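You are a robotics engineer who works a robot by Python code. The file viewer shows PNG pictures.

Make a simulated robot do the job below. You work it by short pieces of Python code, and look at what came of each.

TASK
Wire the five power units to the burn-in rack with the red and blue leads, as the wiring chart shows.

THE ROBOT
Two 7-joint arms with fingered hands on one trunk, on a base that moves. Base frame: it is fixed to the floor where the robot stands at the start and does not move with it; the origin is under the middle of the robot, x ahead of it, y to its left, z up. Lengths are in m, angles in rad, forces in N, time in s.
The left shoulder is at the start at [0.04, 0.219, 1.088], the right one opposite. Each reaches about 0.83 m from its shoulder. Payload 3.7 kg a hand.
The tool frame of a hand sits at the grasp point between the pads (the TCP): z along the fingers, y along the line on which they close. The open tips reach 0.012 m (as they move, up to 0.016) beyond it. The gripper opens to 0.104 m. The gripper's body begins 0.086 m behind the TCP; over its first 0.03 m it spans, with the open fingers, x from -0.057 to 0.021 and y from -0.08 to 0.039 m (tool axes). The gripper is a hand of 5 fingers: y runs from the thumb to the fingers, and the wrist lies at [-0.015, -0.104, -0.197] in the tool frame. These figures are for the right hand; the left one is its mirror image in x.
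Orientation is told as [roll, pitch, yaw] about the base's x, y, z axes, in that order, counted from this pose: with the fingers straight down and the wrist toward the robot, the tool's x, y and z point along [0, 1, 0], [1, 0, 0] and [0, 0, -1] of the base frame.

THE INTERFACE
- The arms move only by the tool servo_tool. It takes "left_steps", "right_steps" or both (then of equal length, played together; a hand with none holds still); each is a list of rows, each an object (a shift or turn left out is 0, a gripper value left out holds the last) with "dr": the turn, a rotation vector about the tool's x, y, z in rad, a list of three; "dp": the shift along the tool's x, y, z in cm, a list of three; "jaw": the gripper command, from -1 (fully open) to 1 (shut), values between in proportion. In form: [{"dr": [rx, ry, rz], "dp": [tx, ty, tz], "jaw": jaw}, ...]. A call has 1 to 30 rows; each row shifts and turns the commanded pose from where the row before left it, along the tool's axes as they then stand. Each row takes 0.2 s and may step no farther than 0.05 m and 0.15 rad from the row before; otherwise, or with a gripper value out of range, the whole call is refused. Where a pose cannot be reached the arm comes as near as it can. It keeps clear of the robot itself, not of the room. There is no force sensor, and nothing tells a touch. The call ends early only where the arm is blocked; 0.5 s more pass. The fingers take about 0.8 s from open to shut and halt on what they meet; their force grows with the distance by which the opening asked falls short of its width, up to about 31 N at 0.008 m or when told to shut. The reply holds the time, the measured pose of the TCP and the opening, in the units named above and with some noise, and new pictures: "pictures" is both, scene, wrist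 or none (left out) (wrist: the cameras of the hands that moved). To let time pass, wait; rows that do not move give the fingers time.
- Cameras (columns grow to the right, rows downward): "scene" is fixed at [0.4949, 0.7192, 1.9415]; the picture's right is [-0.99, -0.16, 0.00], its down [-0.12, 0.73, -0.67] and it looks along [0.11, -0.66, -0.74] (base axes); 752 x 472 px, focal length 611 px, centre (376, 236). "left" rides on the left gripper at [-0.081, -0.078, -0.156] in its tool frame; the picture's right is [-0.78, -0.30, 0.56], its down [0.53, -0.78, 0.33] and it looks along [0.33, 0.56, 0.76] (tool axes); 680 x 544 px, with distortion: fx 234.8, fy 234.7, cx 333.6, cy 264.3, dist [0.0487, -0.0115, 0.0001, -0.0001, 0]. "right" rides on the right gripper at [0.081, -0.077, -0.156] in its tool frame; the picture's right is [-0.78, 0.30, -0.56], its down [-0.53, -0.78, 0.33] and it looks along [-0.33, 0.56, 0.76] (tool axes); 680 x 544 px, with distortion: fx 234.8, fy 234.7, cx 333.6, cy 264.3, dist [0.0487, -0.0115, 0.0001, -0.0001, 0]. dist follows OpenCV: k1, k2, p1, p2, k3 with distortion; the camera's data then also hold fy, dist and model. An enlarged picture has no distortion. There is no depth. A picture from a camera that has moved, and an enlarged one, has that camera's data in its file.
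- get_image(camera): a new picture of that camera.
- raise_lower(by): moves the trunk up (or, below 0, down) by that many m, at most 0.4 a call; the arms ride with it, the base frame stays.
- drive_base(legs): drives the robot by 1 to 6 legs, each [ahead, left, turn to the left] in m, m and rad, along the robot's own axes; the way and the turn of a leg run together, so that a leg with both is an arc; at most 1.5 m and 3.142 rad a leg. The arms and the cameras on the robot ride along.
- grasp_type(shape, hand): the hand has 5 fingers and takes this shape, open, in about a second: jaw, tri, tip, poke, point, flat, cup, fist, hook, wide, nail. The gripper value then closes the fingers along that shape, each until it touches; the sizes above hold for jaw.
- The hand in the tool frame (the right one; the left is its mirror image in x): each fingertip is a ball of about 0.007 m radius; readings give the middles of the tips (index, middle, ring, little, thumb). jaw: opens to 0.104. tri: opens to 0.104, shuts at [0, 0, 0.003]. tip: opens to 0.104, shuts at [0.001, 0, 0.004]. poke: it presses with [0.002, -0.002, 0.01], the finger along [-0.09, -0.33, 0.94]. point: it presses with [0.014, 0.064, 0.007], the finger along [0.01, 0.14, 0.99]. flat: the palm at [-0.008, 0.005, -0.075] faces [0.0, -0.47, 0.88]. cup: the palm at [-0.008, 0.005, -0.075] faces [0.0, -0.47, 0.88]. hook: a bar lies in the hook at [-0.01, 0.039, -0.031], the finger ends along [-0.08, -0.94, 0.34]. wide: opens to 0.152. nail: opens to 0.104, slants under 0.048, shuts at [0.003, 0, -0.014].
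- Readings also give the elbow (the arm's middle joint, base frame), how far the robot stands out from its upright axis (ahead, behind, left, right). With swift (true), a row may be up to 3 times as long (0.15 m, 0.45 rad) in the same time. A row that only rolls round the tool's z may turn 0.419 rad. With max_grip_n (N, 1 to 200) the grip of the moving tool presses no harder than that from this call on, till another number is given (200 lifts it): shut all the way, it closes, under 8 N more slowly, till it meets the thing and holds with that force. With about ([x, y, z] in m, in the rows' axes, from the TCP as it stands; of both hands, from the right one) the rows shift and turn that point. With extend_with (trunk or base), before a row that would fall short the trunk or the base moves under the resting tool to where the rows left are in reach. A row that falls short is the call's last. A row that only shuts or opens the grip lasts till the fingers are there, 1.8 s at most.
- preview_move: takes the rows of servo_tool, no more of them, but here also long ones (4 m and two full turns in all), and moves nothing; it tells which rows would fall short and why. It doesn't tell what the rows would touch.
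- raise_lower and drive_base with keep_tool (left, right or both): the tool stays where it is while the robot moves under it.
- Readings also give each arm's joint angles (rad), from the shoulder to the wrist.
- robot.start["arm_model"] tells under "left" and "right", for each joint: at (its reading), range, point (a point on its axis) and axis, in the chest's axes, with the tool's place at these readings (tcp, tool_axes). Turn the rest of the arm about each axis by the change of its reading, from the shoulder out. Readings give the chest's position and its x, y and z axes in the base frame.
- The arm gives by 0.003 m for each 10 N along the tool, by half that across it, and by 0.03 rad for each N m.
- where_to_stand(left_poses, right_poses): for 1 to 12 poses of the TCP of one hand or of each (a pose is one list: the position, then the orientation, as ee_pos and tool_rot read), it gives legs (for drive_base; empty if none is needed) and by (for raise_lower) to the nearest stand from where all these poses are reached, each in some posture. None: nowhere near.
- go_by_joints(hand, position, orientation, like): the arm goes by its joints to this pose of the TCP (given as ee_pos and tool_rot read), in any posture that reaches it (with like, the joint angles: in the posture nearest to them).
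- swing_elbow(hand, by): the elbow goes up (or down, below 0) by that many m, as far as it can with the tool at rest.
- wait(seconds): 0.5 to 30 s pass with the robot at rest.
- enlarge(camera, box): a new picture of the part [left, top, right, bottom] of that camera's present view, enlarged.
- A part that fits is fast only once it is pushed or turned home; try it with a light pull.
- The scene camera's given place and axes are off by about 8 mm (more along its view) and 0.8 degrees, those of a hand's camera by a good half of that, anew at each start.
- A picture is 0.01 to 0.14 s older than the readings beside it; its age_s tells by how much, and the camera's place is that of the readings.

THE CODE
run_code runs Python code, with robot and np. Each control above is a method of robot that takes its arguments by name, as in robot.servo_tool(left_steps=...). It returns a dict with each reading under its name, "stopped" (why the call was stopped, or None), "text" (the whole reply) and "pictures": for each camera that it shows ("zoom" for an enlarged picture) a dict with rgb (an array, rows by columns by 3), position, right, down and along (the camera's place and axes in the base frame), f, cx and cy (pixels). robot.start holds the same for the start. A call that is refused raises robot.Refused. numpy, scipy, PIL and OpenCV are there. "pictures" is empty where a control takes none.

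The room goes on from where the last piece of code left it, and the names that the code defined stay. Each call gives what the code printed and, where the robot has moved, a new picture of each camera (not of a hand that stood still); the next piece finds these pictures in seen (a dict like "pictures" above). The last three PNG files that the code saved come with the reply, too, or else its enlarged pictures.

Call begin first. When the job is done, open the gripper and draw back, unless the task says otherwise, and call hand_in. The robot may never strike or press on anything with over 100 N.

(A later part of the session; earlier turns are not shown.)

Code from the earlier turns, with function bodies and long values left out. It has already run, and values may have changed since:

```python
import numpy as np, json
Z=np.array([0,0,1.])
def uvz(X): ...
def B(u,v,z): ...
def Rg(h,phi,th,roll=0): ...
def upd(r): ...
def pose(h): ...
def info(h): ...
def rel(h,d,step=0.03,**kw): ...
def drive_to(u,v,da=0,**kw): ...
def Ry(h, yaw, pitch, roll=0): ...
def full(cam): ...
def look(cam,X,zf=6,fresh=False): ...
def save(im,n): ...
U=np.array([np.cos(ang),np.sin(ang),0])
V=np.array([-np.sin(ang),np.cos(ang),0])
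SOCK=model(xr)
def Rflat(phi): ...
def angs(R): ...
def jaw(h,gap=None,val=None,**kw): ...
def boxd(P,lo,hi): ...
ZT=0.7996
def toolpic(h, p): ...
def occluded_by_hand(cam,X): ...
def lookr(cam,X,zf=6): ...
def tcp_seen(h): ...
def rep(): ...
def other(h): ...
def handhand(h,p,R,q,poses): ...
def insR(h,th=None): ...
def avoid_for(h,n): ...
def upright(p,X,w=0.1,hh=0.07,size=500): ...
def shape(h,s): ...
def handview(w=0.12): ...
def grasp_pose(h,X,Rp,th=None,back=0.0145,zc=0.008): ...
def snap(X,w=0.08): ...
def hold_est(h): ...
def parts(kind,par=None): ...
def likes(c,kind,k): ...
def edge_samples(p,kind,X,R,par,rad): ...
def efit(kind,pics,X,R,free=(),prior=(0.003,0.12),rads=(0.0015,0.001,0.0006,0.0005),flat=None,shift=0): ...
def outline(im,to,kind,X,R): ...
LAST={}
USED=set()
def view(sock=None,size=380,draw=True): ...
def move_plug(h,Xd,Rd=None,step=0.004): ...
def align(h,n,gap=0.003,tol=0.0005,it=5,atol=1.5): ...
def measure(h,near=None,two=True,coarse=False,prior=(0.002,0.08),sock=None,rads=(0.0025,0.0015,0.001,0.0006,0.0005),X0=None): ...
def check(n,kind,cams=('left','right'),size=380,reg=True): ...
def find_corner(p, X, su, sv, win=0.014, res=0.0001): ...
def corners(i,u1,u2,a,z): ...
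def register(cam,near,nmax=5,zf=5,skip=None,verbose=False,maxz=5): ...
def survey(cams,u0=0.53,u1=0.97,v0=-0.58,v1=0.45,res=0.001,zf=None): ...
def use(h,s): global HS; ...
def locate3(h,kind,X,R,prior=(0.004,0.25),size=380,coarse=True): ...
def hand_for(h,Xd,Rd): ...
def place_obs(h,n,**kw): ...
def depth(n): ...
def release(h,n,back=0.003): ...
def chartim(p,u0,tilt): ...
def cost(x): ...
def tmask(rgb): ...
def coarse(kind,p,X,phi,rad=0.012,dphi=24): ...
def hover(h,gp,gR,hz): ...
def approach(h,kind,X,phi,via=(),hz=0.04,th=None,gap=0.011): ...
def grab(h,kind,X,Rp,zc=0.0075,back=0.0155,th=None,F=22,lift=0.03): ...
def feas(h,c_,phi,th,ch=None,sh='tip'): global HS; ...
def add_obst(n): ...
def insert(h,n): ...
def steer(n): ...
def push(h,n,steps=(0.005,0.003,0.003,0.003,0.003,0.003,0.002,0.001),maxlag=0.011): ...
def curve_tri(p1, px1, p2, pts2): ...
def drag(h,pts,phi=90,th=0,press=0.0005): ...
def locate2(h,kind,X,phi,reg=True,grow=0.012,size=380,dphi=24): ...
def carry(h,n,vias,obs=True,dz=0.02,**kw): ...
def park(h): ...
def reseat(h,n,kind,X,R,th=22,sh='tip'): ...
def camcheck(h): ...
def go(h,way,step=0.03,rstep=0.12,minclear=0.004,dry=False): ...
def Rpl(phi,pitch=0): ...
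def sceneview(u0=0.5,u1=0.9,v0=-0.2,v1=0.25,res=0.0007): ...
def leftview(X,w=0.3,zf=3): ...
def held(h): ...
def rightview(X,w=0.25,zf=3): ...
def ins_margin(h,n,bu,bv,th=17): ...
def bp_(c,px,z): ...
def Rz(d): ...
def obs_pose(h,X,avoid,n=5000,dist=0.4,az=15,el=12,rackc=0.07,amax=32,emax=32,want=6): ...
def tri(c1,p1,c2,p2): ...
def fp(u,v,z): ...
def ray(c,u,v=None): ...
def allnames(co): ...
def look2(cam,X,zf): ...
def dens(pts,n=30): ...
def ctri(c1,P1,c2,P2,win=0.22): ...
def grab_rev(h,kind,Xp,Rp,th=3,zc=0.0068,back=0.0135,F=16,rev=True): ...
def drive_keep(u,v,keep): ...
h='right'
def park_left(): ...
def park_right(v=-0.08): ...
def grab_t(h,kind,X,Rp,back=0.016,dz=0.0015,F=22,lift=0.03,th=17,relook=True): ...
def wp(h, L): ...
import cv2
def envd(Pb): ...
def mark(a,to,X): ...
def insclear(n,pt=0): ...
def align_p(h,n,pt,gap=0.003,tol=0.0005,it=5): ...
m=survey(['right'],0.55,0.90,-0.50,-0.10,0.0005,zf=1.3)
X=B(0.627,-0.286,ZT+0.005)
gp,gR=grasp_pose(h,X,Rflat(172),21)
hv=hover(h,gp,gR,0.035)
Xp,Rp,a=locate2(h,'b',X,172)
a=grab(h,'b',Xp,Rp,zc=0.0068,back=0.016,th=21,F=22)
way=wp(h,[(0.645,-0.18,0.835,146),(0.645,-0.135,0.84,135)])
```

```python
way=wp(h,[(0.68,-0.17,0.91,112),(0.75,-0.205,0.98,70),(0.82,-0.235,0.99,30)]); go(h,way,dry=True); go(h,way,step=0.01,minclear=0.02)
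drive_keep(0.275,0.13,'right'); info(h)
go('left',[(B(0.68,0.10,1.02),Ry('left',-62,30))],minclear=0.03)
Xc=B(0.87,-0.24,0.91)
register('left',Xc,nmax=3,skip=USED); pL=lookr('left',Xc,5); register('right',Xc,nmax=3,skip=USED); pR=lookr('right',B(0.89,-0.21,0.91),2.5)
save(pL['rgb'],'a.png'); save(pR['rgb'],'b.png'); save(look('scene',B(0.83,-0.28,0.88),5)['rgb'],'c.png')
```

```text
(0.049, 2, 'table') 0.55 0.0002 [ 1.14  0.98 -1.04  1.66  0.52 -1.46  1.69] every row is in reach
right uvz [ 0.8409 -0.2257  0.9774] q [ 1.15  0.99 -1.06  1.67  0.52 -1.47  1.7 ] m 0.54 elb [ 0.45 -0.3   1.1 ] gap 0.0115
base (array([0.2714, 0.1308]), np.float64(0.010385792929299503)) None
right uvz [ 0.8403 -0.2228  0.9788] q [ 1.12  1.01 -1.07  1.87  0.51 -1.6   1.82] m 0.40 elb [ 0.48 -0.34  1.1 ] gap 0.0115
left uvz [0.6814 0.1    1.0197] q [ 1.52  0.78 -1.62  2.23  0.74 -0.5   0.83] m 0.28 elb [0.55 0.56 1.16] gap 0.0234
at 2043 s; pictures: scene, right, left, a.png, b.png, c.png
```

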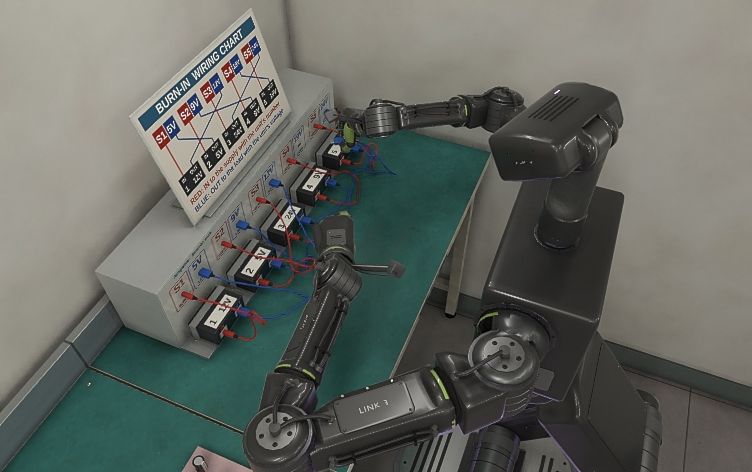

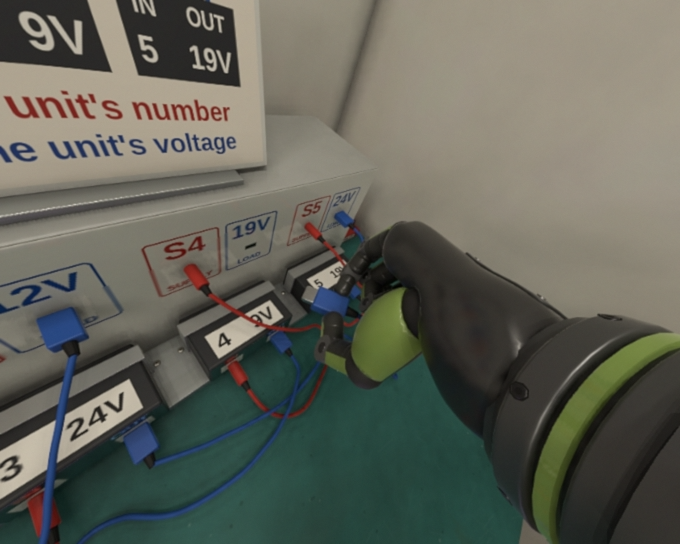

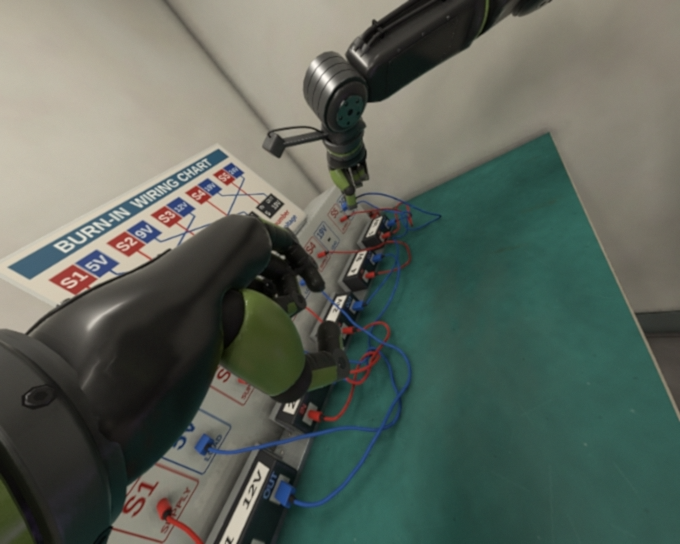

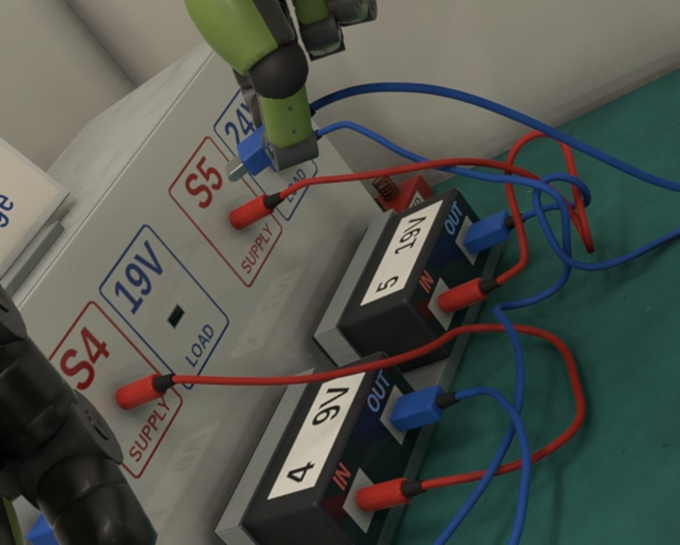

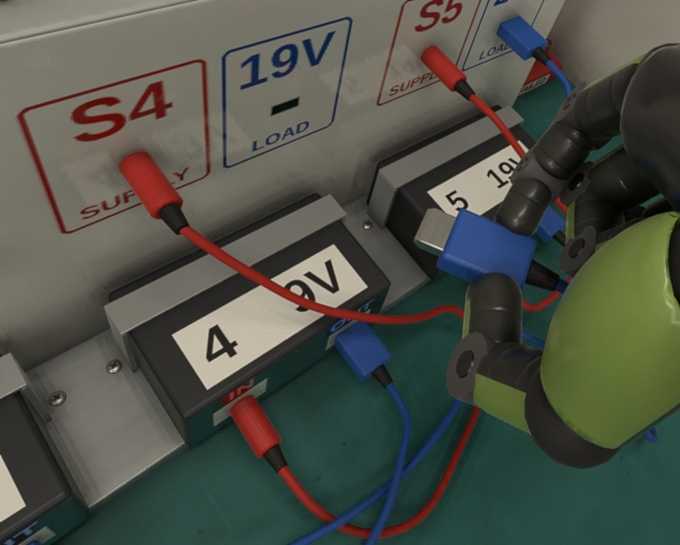

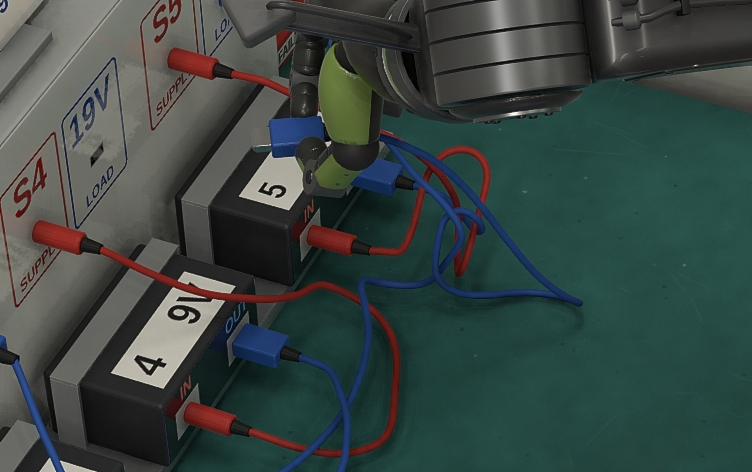

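```python
way=[hand_for(h,B(0.90,-0.235,0.96),Rflat(10))]; go(h,way,step=0.008,minclear=0.02)
place_obs(h,'L4',el=16,az=13)
way=[hand_for(h,SOCK['L4']-0.04*U+0.008*Z-0.002*V,Rflat(2)),hand_for(h,SOCK['L4']-0.03*U,Rflat(0))]
go(h,way,dry=True); go(h,way,step=0.008)
measure(h,SOCK['L4'],sock='L4',coarse=True); save(np.hstack([view('L4'),view('L4',draw=False)]),'a.png')
insclear('L4'); insclear('L4',1.5)
go(h,[hand_for(h,SOCK['L4']-0.02*U,Rflat(0)),hand_for(h,SOCK['L4']+0.006*U,Rflat(0))],dry=True)
```

```text
right uvz [ 0.8839 -0.239   0.9484] q [ 1.14  0.76 -1.1   1.52  0.37 -1.76  1.98] m 0.24 elb [ 0.54 -0.29  1.07] gap 0.0115
305 12 {'env': 1692, 'hand': 72, 'obst': 19, 'ik': 3, 'margin': 4}
observer [0.8374 0.2153 1.0533] az 16 1.9
left uvz [0.9508 0.0896 1.1205] q [ 1.54  0.36 -1.67  0.99  0.39  0.69  0.32] m 0.77 elb [0.61 0.45 1.16] gap 0.0234
(0.04, 4, 'rack') 0.24 0.0001 [ 1.17  0.57 -1.12  1.19  0.31 -1.75  2.07] every row is in reach
right uvz [ 0.9208 -0.2349  0.9198] q [ 1.17  0.56 -1.11  1.18  0.3  -1.75  2.07] m 0.26 elb [ 0.58 -0.23  1.07] gap 0.0115
tip-sock [-18.3   0.1   0.2] [-0.2  0.2 -6.4] [[64, 51, 45], [51, 34, 27]] tool [18.  -1.5 -5.2] gap 0.0115
[  1.9  19.5 177.1] 0.59 {'table': 0.127, 'unit': 0.069, 'rack': 0.005, 'chart': 0.018, 'wall': 0.261} [ 1  1  4 13 14]
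[  1.9  21.  177. ] 0.59 {'table': 0.126, 'unit': 0.069, 'rack': 0.005, 'chart': 0.022, 'wall': 0.257} [ 1  1  4 13 14]
(0.004, 4, 'rack') 0.29 0.0002 [ 1.23  0.48 -1.06  0.94  0.36 -1.6   1.99] every row is in reach
at 2050 s; pictures: scene, right, left, a.png
```

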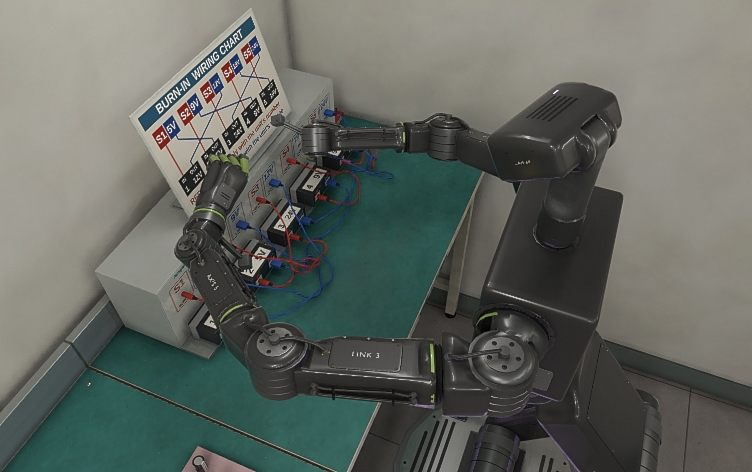

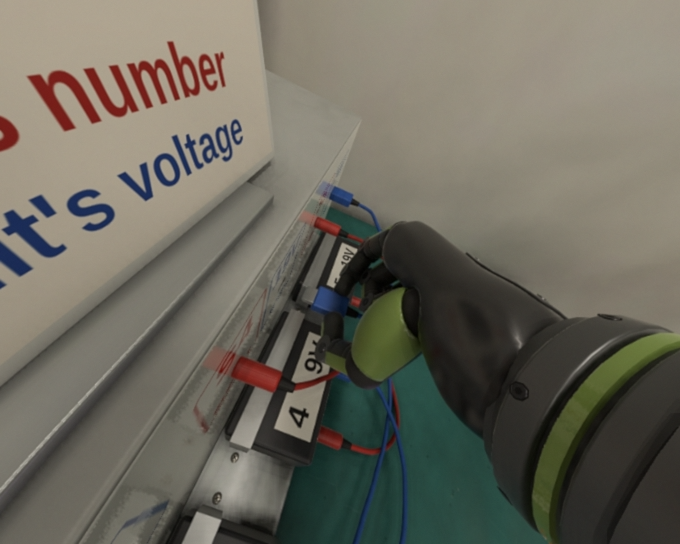

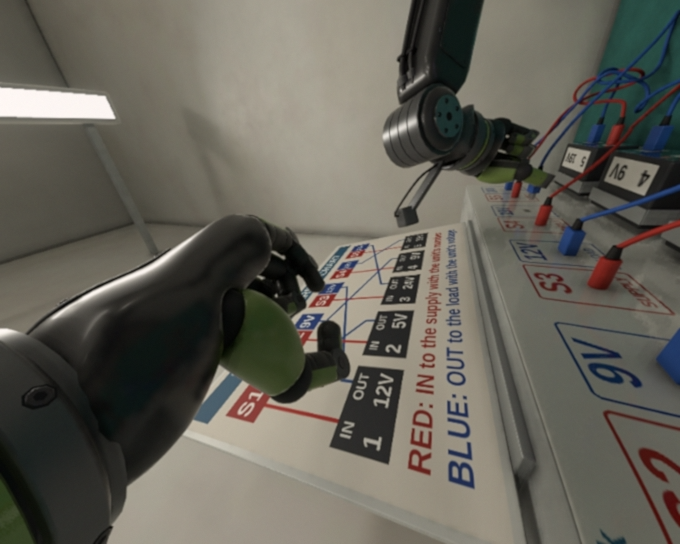

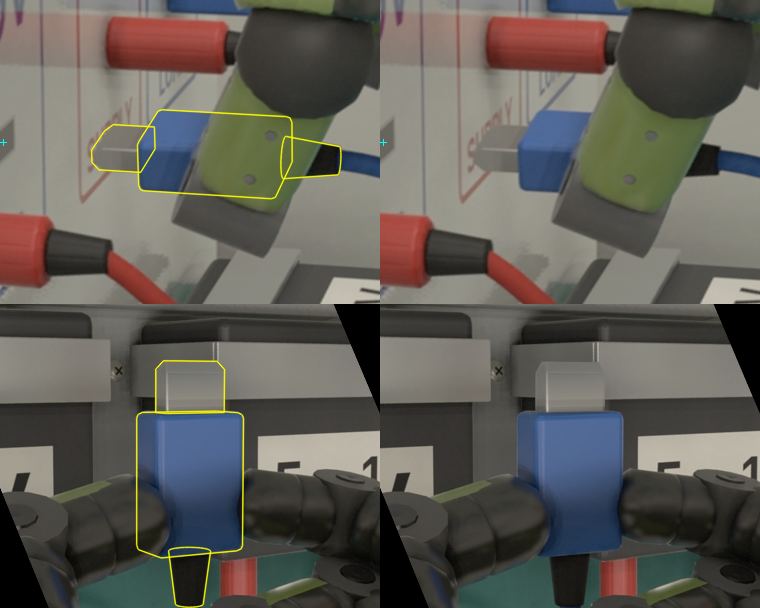

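```python
ok=insert(h,'L4')
```

```text
right reg ['C4c', 'C4a'] [0.02 0.03] [ 0.8 -1.2 -0.5] [ 0.5 -0.2  0.2]
tip-sock [-10.4  -0.9   0.1] [-0.3  0.2  0.1] [[84, 50, 40], [41, 32, 41]] tool [17.7 -1.1 -4.5] gap 0.0115
right reg ['C4c', 'C4a'] [0.04 0.05] [ 0.7 -0.9 -0.9] [ 0.4 -0.2  0.1]
tip-sock [-2.8 -0.1 -0.3] [-0.5  0.2  0. ] [[83, 40, 31], [39, 28, 41]] tool [17.4 -0.9 -4.1] gap 0.0115
right reg ['C4c', 'C4a'] [0.01 0.01] [ 0.8 -1.4 -0.3] [ 0.6 -0.1  0.1]
tip-sock [ 1.4 -0.1 -0. ] [-1.2  0.5  0.4] [[69, 20, 28], [36, 29, 41]] tool [18. -1. -5.] gap 0.0115
right reg ['C4c', 'C4a'] [0.02 0.01] [-1.  -3.   0.2] [ 1.   0.6 -0.3]
tip-sock [ 3.5 -0.2 -0. ] [-1.9  1.4  0.7] [[73, 13, 27], [29, 9, 41]] tool [17.5 -1.  -5.6] gap 0.0115
right reg ['C4c', 'C4a'] [0.02 0.01] [-0.9 -1.1 -0. ] [ 0.3  0.3 -0.2]
tip-sock [ 4.1 -0.2  0. ] [0.7 1.1 2.6] [[70, 8, 26], [30, 2, 41]] tool [17.2 -2.  -6. ] gap 0.0115
right reg ['C4c', 'C4a'] [0.05 0.05] [ 0.2 -0.9 -0.8] [ 0.4 -0.1  0.1]
tip-sock [ 5.3 -0.4 -0.2] [ 2.  -1.8  3. ] [[67, 1, 27], [37, 15, 44]] tool [15.4 -1.7 -5. ] gap 0.0115
right reg ['C4c', 'C4a'] [0.04 0.04] [-0.5 -0.9 -0.4] [ 0.3  0.2 -0. ]
tip-sock [ 9.1  0.  -0.2] [ 1.3 -1.8  3.4] [[41, 0, 27], [35, 3, 44]] tool [15.5 -1.4 -5.1] gap 0.0115
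right reg ['C4c', 'C4a'] [0.05 0.05] [-0.5 -1.4 -0.6] [ 0.5  0.2 -0.1]
tip-sock [ 9.5 -0.1 -0.1] [-0.1 -0.1  3.8] [[38, 0, 26], [31, 9, 43]] tool [15.7 -0.9 -5.5] gap 0.0115
home; lag 5.1
inserted True
check L4 front-face [0.  0.2 0. ] [-0.1  0.   3.4] [[131, 11, 42], [117, 0, 48]]
at 2062 s; pictures: scene, right, a.png, b.png
```

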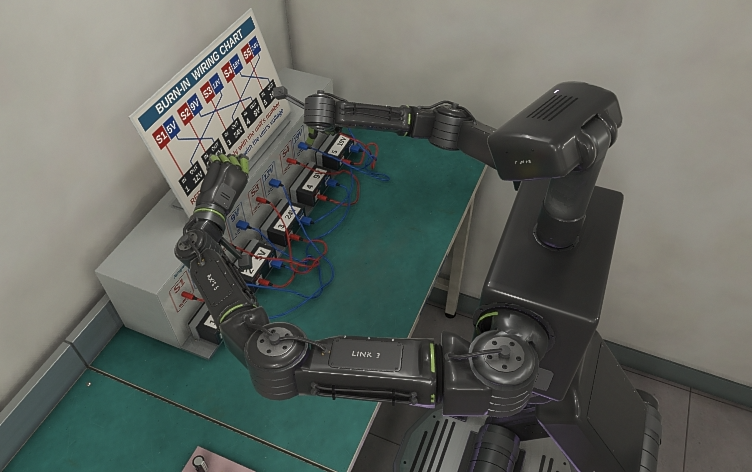

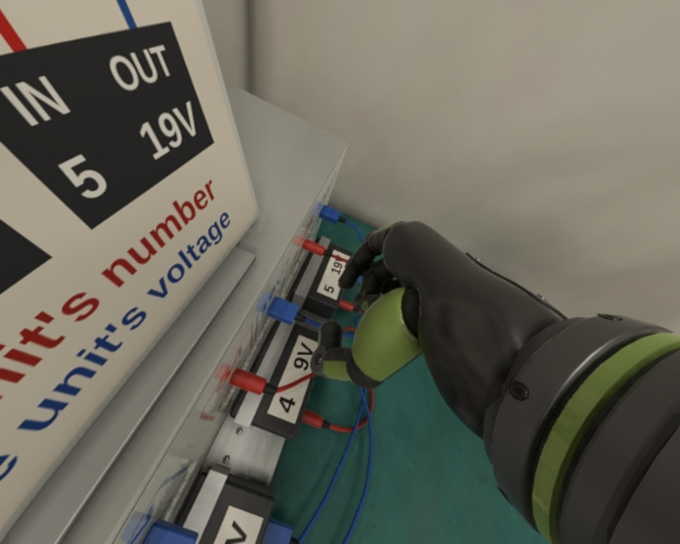

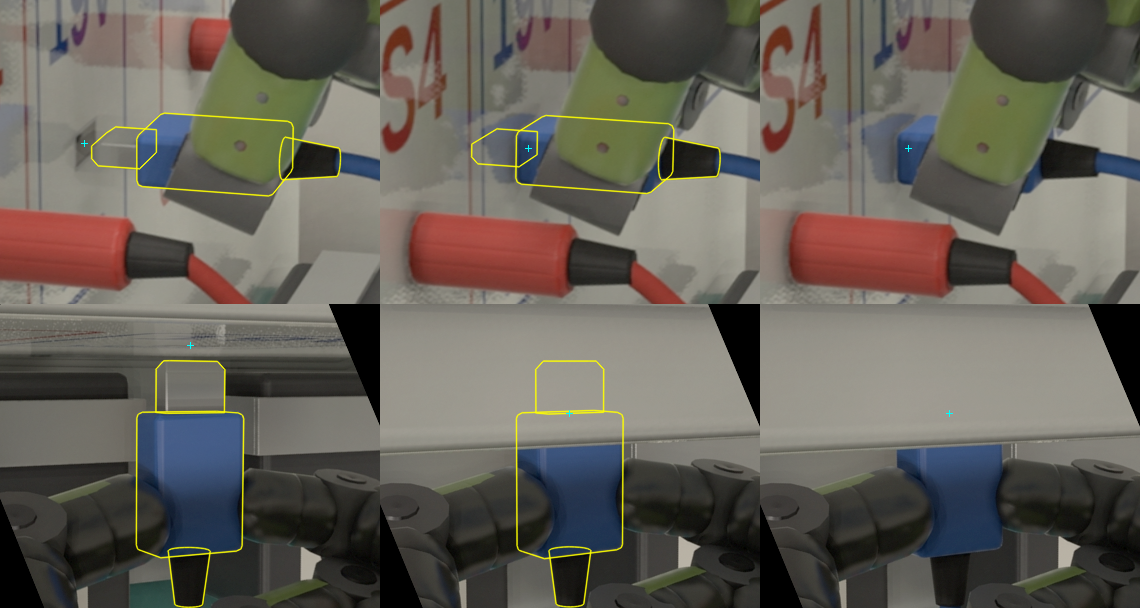

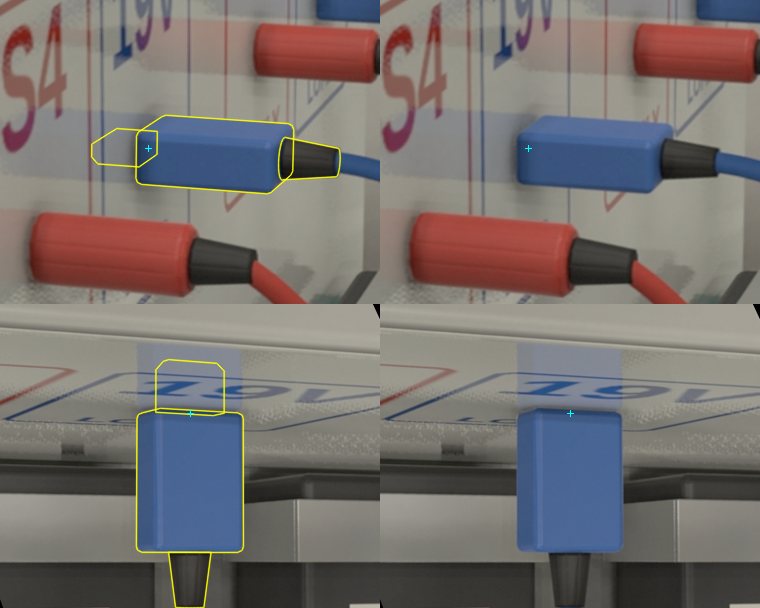

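```python
p,R=pose(h); go(h,[(p-0.03*U+0.04*Z,Rg(h,16,17)),(B(0.84,-0.37,1.03),Rg(h,20,10))],minclear=0.02)
RES={}
def chk(names,size=260):
    ims=[]
    for n in names:
        kind='r' if n[0] in 'IS' else 'b'
        check(n,kind,size=size); RES[n]=(np.round(1000*uvz(LAST['X']-SOCK[n]),1),angs(LAST['R']))
        a=view(n,size,draw=False); cv2.putText(a,n,(4,16),cv2.FONT_HERSHEY_SIMPLEX,0.55,(255,255,0),1,cv2.LINE_AA); ims.append(a)
    return np.hstack(ims)
save(chk(['S4','L4','S5','L5']),'a.png'); save(chk(['I4','O4','I5','O5']),'b.png')
```

```text
right uvz [ 0.8405 -0.3697  1.0313] q [ 1.27  1.04 -0.93  1.43  0.71 -1.68  1.43] m 0.33 elb [ 0.49 -0.35  1.13] gap 0.029
check S4 front-face [ 1.  -2.4 -0.7] [ 5.5  2.3 -0.1] [[126, 6, 44], [0, 0, 0]]
check L4 front-face [-0.   0.2  0. ] [-0.   0.1  3.3] [[129, 10, 42], [150, 2, 24]]
check S5 front-face [0.1 0.1 0.1] [-0.3  0.1  0. ] [[82, 1, 45], [112, 1, 12]]
check L5 front-face [ 0.1  0.3 -0. ] [-0.2  0.1  0.5] [[129, 5, 43], [129, 9, 38]]
check I4 front-face [-0.   2.2 -6.9] [ 1.2 -7.   0.1] [[0, 0, 0], [124, 8, 9]]
check O4 front-face [-0.1  0.2  0.1] [-0.4  0.5  0.4] [[169, 1, 63], [102, 3, 45]]
check I5 front-face [0.  0.  0.3] [ 0.4 -0.1  0. ] [[125, 1, 62], [121, 2, 50]]
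check O5 front-face [ 0.   0.2 -0. ] [-0.5  0.  -1.1] [[153, 2, 61], [93, 2, 40]]
at 2064 s; pictures: scene, right, a.png, b.png
```

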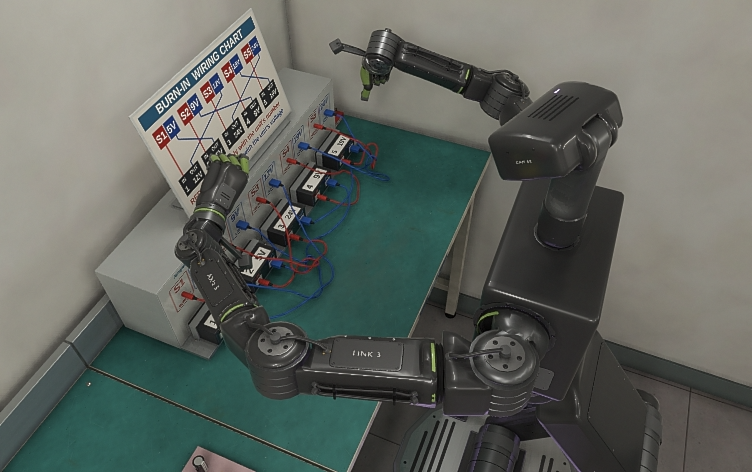

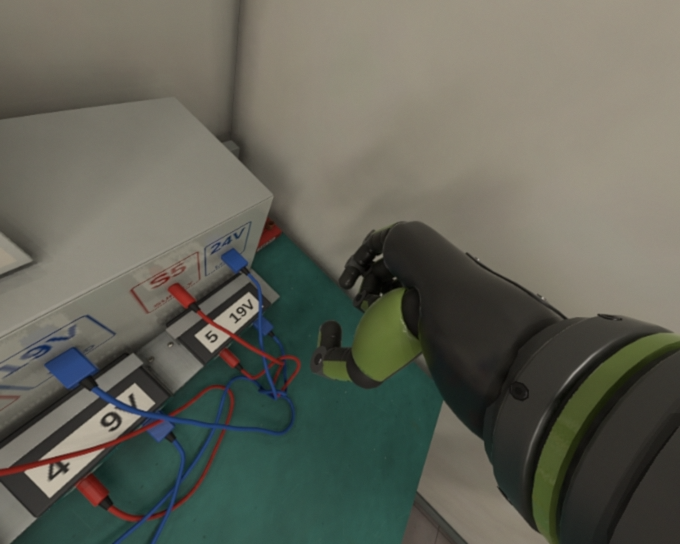

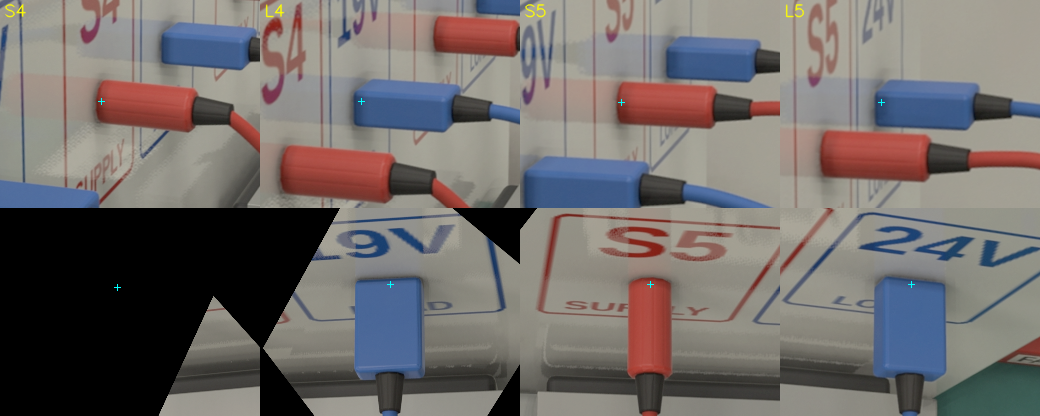

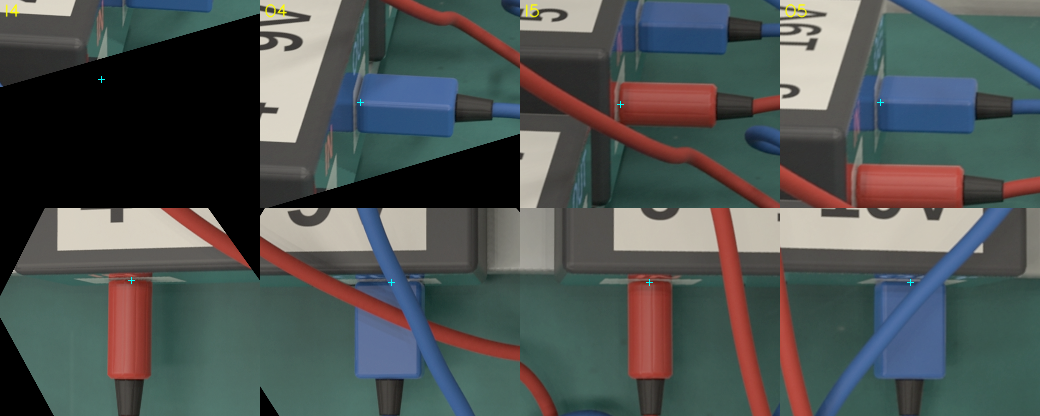

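```python
p,R=pose('left'); go('left',[(p-0.10*U+0.02*Z+0.04*V,R),(B(0.74,0.22,1.08),Ry('left',-45,25))],minclear=0.03)
go(h,[(B(0.84,-0.16,1.04),Rg(h,20,10))],minclear=0.02)
save(chk(['S3','L3','S4','L4']),'a.png'); save(chk(['I3','O3','I4','O4']),'b.png')
```

```text
left uvz [0.7397 0.2228 1.0791] q [ 1.94  1.03 -1.83  2.19  1.16 -0.52  0.69] m 0.32 elb [0.48 0.62 1.23] gap 0.0234
right uvz [ 0.841  -0.1602  1.0388] q [ 1.43  0.73 -1.17  1.64  0.78 -2.    1.9 ] m 0.01 elb [ 0.56 -0.28  1.15] gap 0.029
check S3 front-face [ 0.2  0.1 -0.3] [-0.1 -0.1 -0. ] [[63, 0, 21], [118, 1, 12]]
check L3 front-face [-0.1  0.4 -0.4] [-0.6 -0.7 -0.2] [[76, 2, 17], [144, 2, 28]]
check S4 front-face [-0.1 -0.1 -0.1] [-0.1  0.1  0. ] [[84, 0, 22], [79, 1, 27]]
check L4 front-face [ 0.1  0.1 -0.2] [-0.2 -0.1  4.4] [[118, 1, 27], [117, 4, 23]]
check I3 front-face [ 0.1 -0.  -0.1] [-0.1 -0.4 -0. ] [[113, 2, 33], [125, 2, 42]]
check O3 front-face [-0.1  0.2  0.2] [-0.  -0.   2.7] [[134, 6, 32], [135, 2, 45]]
check I4 front-face [-0.   0.   0.1] [-0.9  1.   0. ] [[121, 3, 37], [118, 1, 49]]
check O4 front-face [-0.2  0.3  0.2] [-0.4  0.4  2.2] [[141, 3, 33], [113, 3, 49]]
at 2070 s; pictures: scene, right, left, a.png, b.png
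```

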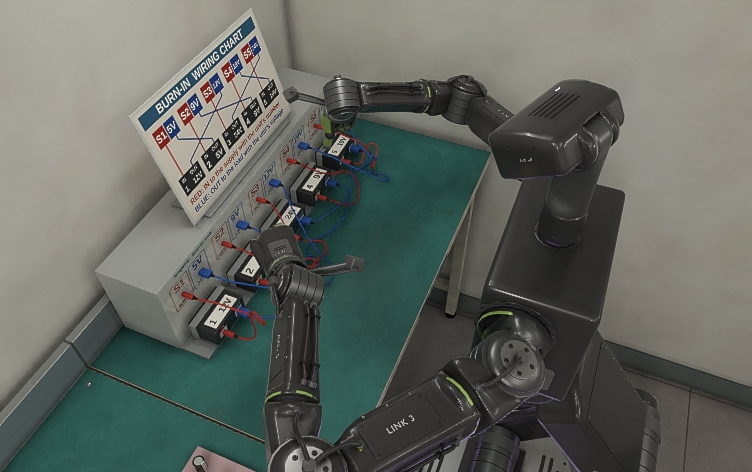

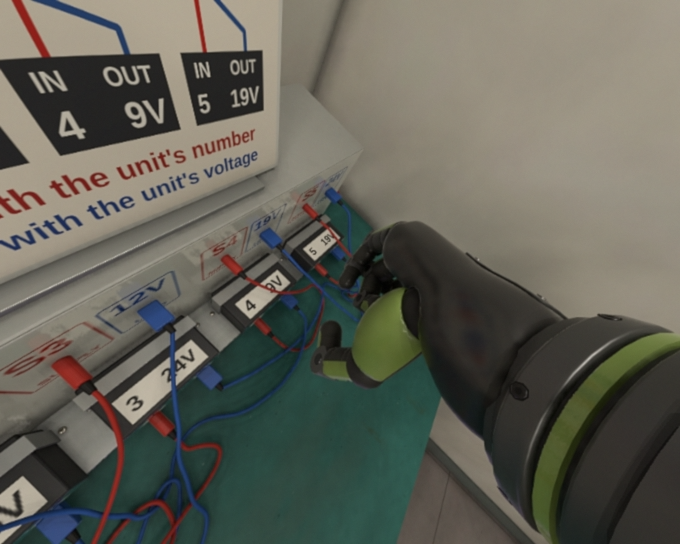

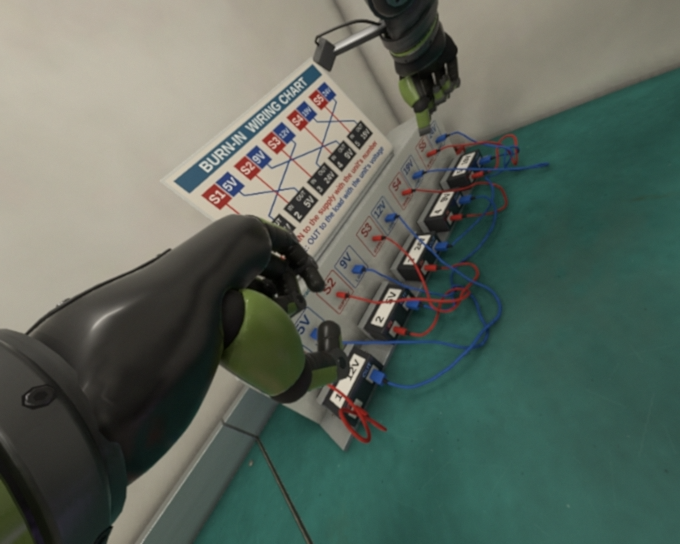

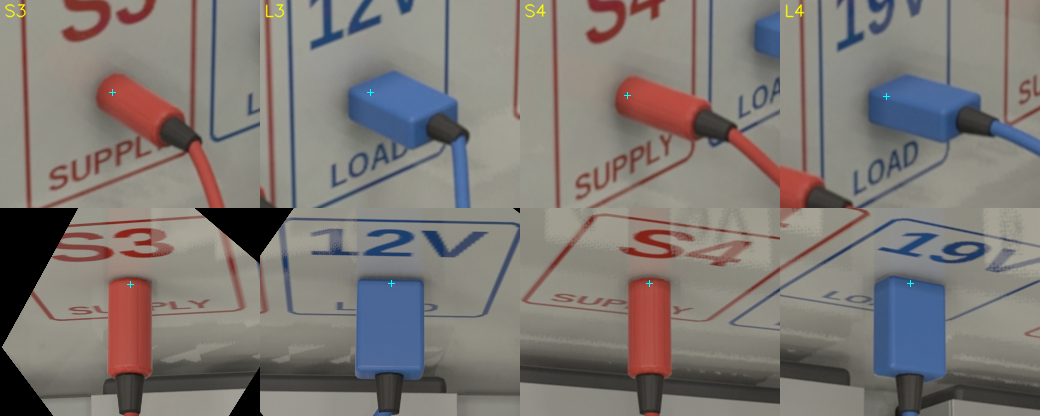

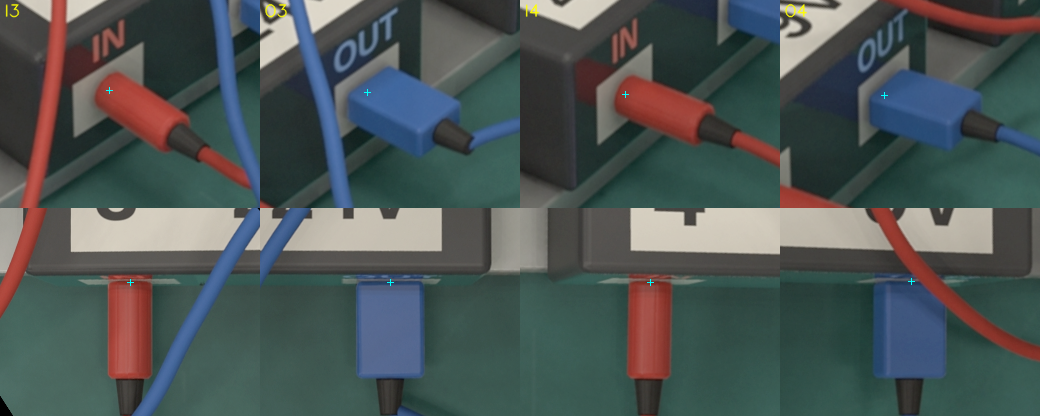

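```python
go(h,[(B(0.84,-0.14,1.05),Rg(h,40,10))],minclear=0.02)
drive_to(0.25,0.36)
go('left',[(B(0.78,0.50,1.08),Ry('left',-45,25))],minclear=0.03)
go(h,[(B(0.84,0.14,1.06),Rg(h,38,10))],minclear=0.02)
save(chk(['S1','L1','S2','L2']),'a.png'); save(chk(['I1','O1','I2','O2']),'b.png')
```

```text
right uvz [ 0.8407 -0.1407  1.051 ] q [ 1.46  0.81 -1.2   1.74  0.86 -1.81  1.66] m 0.20 elb [ 0.55 -0.3   1.16] gap 0.029
base (array([0.2538, 0.3602]), np.float64(0.007385792929299501))
left uvz [0.7794 0.5013 1.0799] q [ 1.93  1.04 -1.88  1.94  1.57 -0.43  0.18] m 0.57 elb [0.45 0.85 1.23] gap 0.0234
right uvz [0.8386 0.1407 1.0598] q [ 1.5   0.63 -1.21  1.62  0.82 -1.87  1.71] m 0.13 elb [ 0.56 -0.03  1.16] gap 0.029
check S1 front-face [ 0.3 -0.1 -0.5] [-0.2 -0.4 -0. ] [[68, 0, 20], [87, 2, 9]]
check L1 front-face [ 0.2  0.2 -0.7] [-0.2 -0.8  1.7] [[78, 1, 21], [140, 4, 21]]
check S2 front-face [ 0.3 -0.1 -0.4] [ 0.  -0.2  0. ] [[96, 0, 22], [118, 2, 16]]
check L2 front-face [-0.   0.2 -0.2] [0.2 0.9 2.7] [[119, 3, 28], [124, 1, 36]]
check I1 front-face [0.1 0.1 0.2] [-0.2  0.1  0. ] [[121, 2, 34], [109, 1, 24]]
check O1 front-face [ 0.   0.1 -0. ] [-0.  -0.1  0.7] [[133, 3, 30], [137, 0, 51]]
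check I2 front-face [0.1 0.  0. ] [ 0.1  0.5 -0. ] [[88, 1, 40], [116, 0, 49]]
check O2 front-face [0.  0.4 0.2] [0.1 0.4 2.5] [[146, 4, 35], [100, 0, 25]]
at 2075 s; pictures: scene, right, left, a.png, b.png
```

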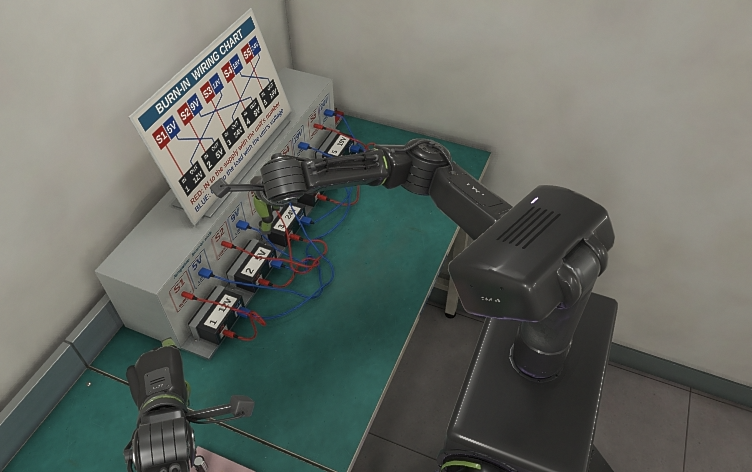

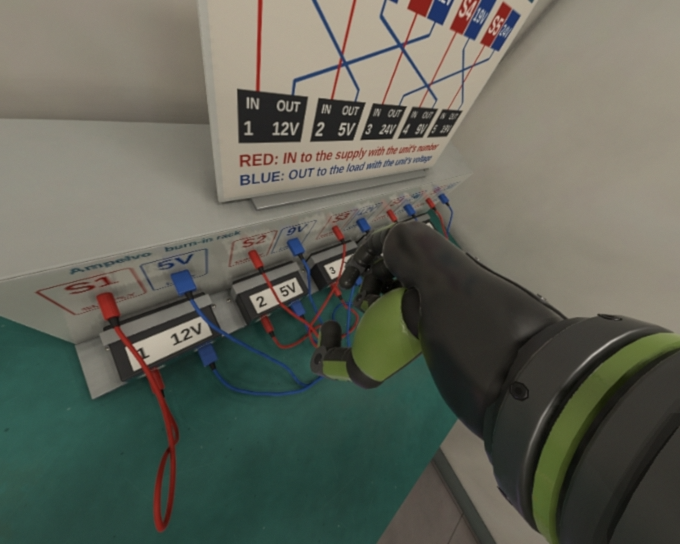

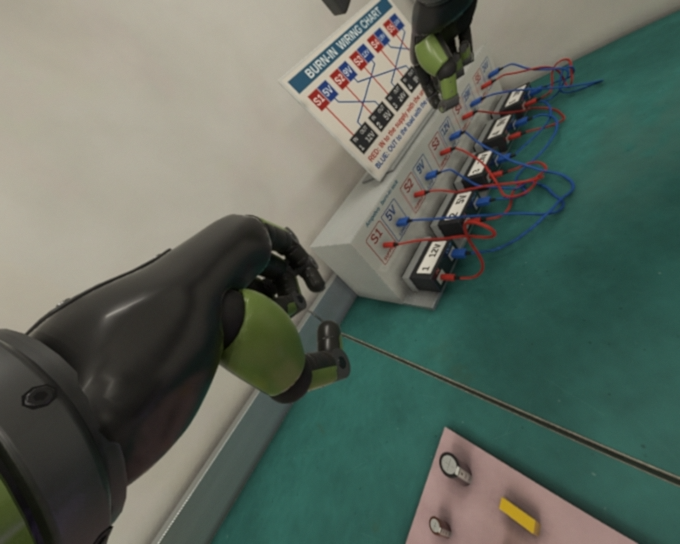

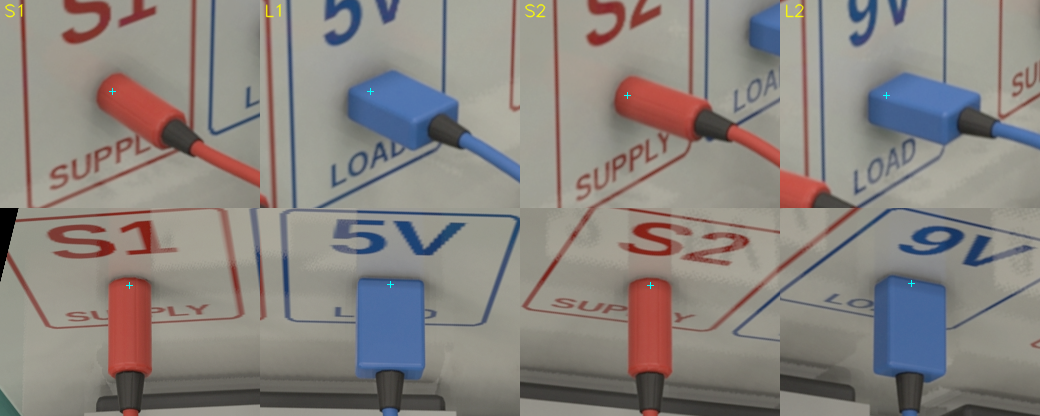

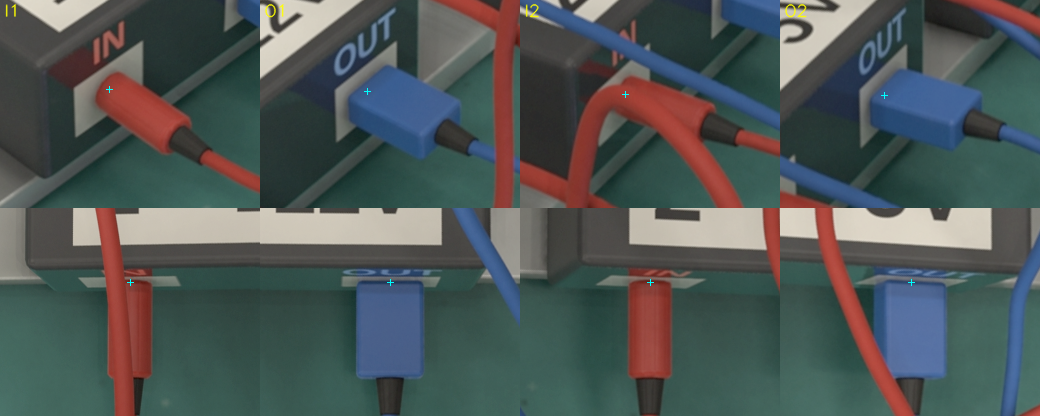

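```python
go('left',[(B(0.68,0.52,1.10),Ry('left',-50,25))],minclear=0.03)
go(h,[(B(0.76,0.0,1.04),Rg(h,55,12)),(B(0.70,-0.08,0.96),Rg(h,70,17))],minclear=0.03)
full('right'); save(look('right',B(0.83,0.04,0.85),2.6)['rgb'],'a.png'); save(look('right',B(0.825,0.025,0.825),6)['rgb'],'b.png')
save(look('scene',B(0.83,0.05,0.85),4.5)['rgb'],'c.png')
```

```text
left uvz [0.6807 0.5199 1.1012] q [ 2.02  1.31 -1.83  2.24  1.69 -0.56  0.08] m 0.28 elb [0.38 0.88 1.21] gap 0.0234
right uvz [ 0.7    -0.08    0.9596] q [ 1.04  1.66 -1.16  1.94  1.3  -0.78  0.88] m 0.57 elb [ 0.29 -0.18  1.18] gap 0.029
at 2080 s; pictures: scene, right, left, a.png, b.png, c.png
```

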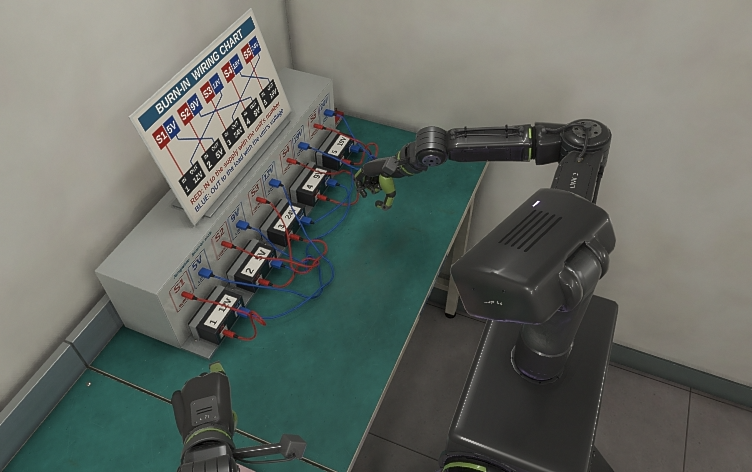

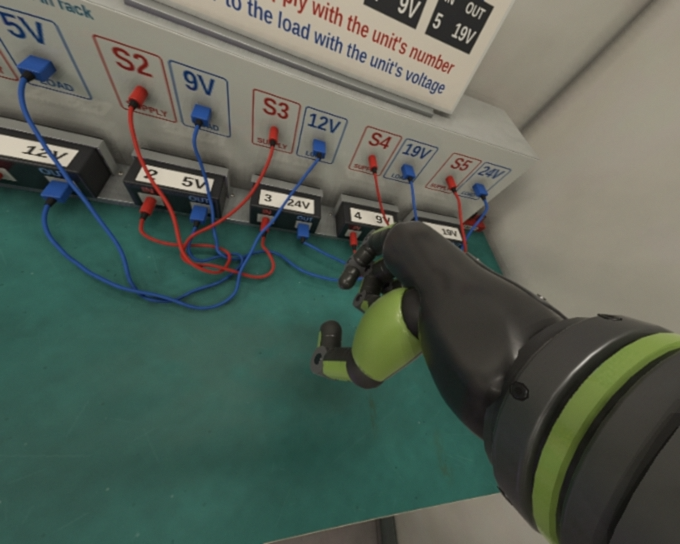

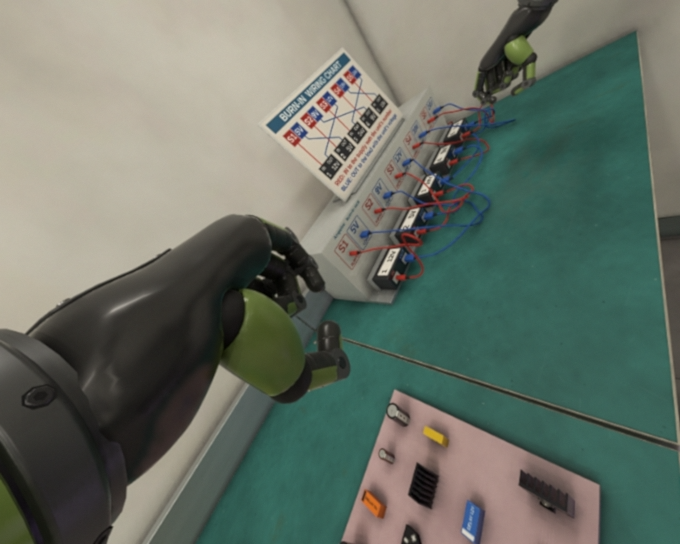

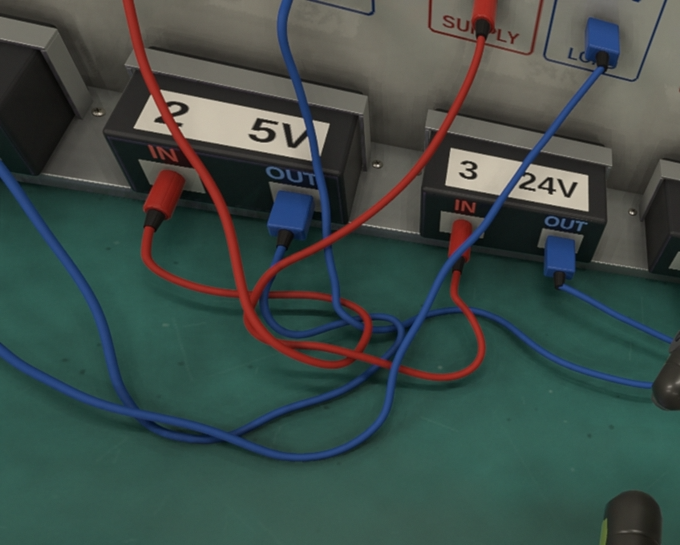

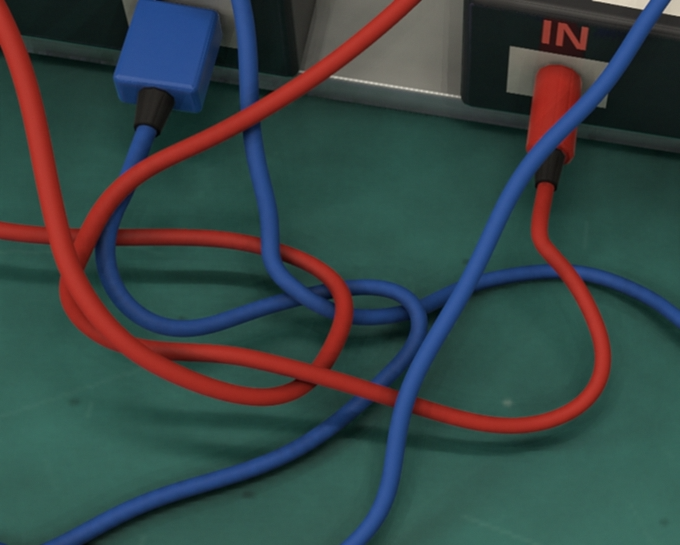

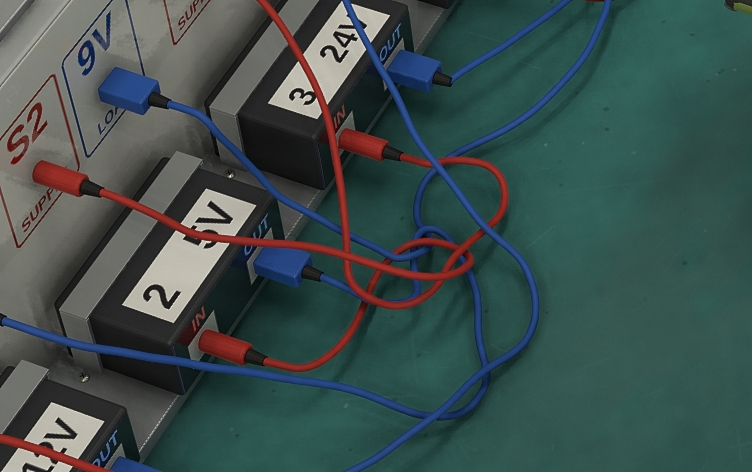

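```python
go(h,[(B(0.66,-0.10,1.0),Rg(h,70,17))],minclear=0.03)
drive_to(0.17,0.17)
go(h,[(B(0.66,-0.36,0.97),Rg(h,66,17))],minclear=0.03)
full('right'); save(look('right',B(0.84,-0.26,0.86),2.6)['rgb'],'a.png')
go(h,[(B(0.58,-0.20,1.05),Ry('right',35,8))],minclear=0.03)
drive_to(0.02,0.22)
jaw('right',val=-1.0); jaw('left',val=-1.0); info('right'); info('left')
upd(robot.wait(seconds=15))
save(look('scene',B(0.88,-0.05,0.90),2.1)['rgb'],'b.png')
full('right'); full('left')
save(look('right',B(0.92,-0.06,0.95),1.6)['rgb'],'c.png')
```

```text
right uvz [ 0.6591 -0.0991  1.0007] q [ 1.13  1.82 -1.16  2.    1.49 -0.83  0.73] m 0.52 elb [ 0.25 -0.17  1.2 ] gap 0.029
base (array([0.1698, 0.1741]), np.float64(0.007385792929299501))
right uvz [ 0.6604 -0.3587  0.9695] q [ 1.1   1.53 -1.12  1.54  1.5  -0.85  0.55] m 0.97 elb [ 0.24 -0.36  1.16] gap 0.029
right uvz [ 0.5797 -0.2018  1.0509] q [ 1.18  1.67 -0.99  1.99  1.9  -0.98 -0.32] m 0.53 elb [ 0.2  -0.37  1.18] gap 0.029
base (array([0.015 , 0.2192]), np.float64(0.010385792929299503))
right uvz [ 0.4294 -0.1565  1.0505] q [ 1.18  1.67 -0.99  1.98  1.9  -0.98 -0.32] m 0.53 elb [ 0.05 -0.32  1.18] gap 0.0974
left uvz [0.4454 0.3741 1.1011] q [ 2.02  1.3  -1.81  2.22  1.74 -0.58  0.06] m 0.29 elb [0.15 0.74 1.21] gap 0.0945
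at 2119 s; pictures: scene, right, left, a.png, b.png, c.png
```

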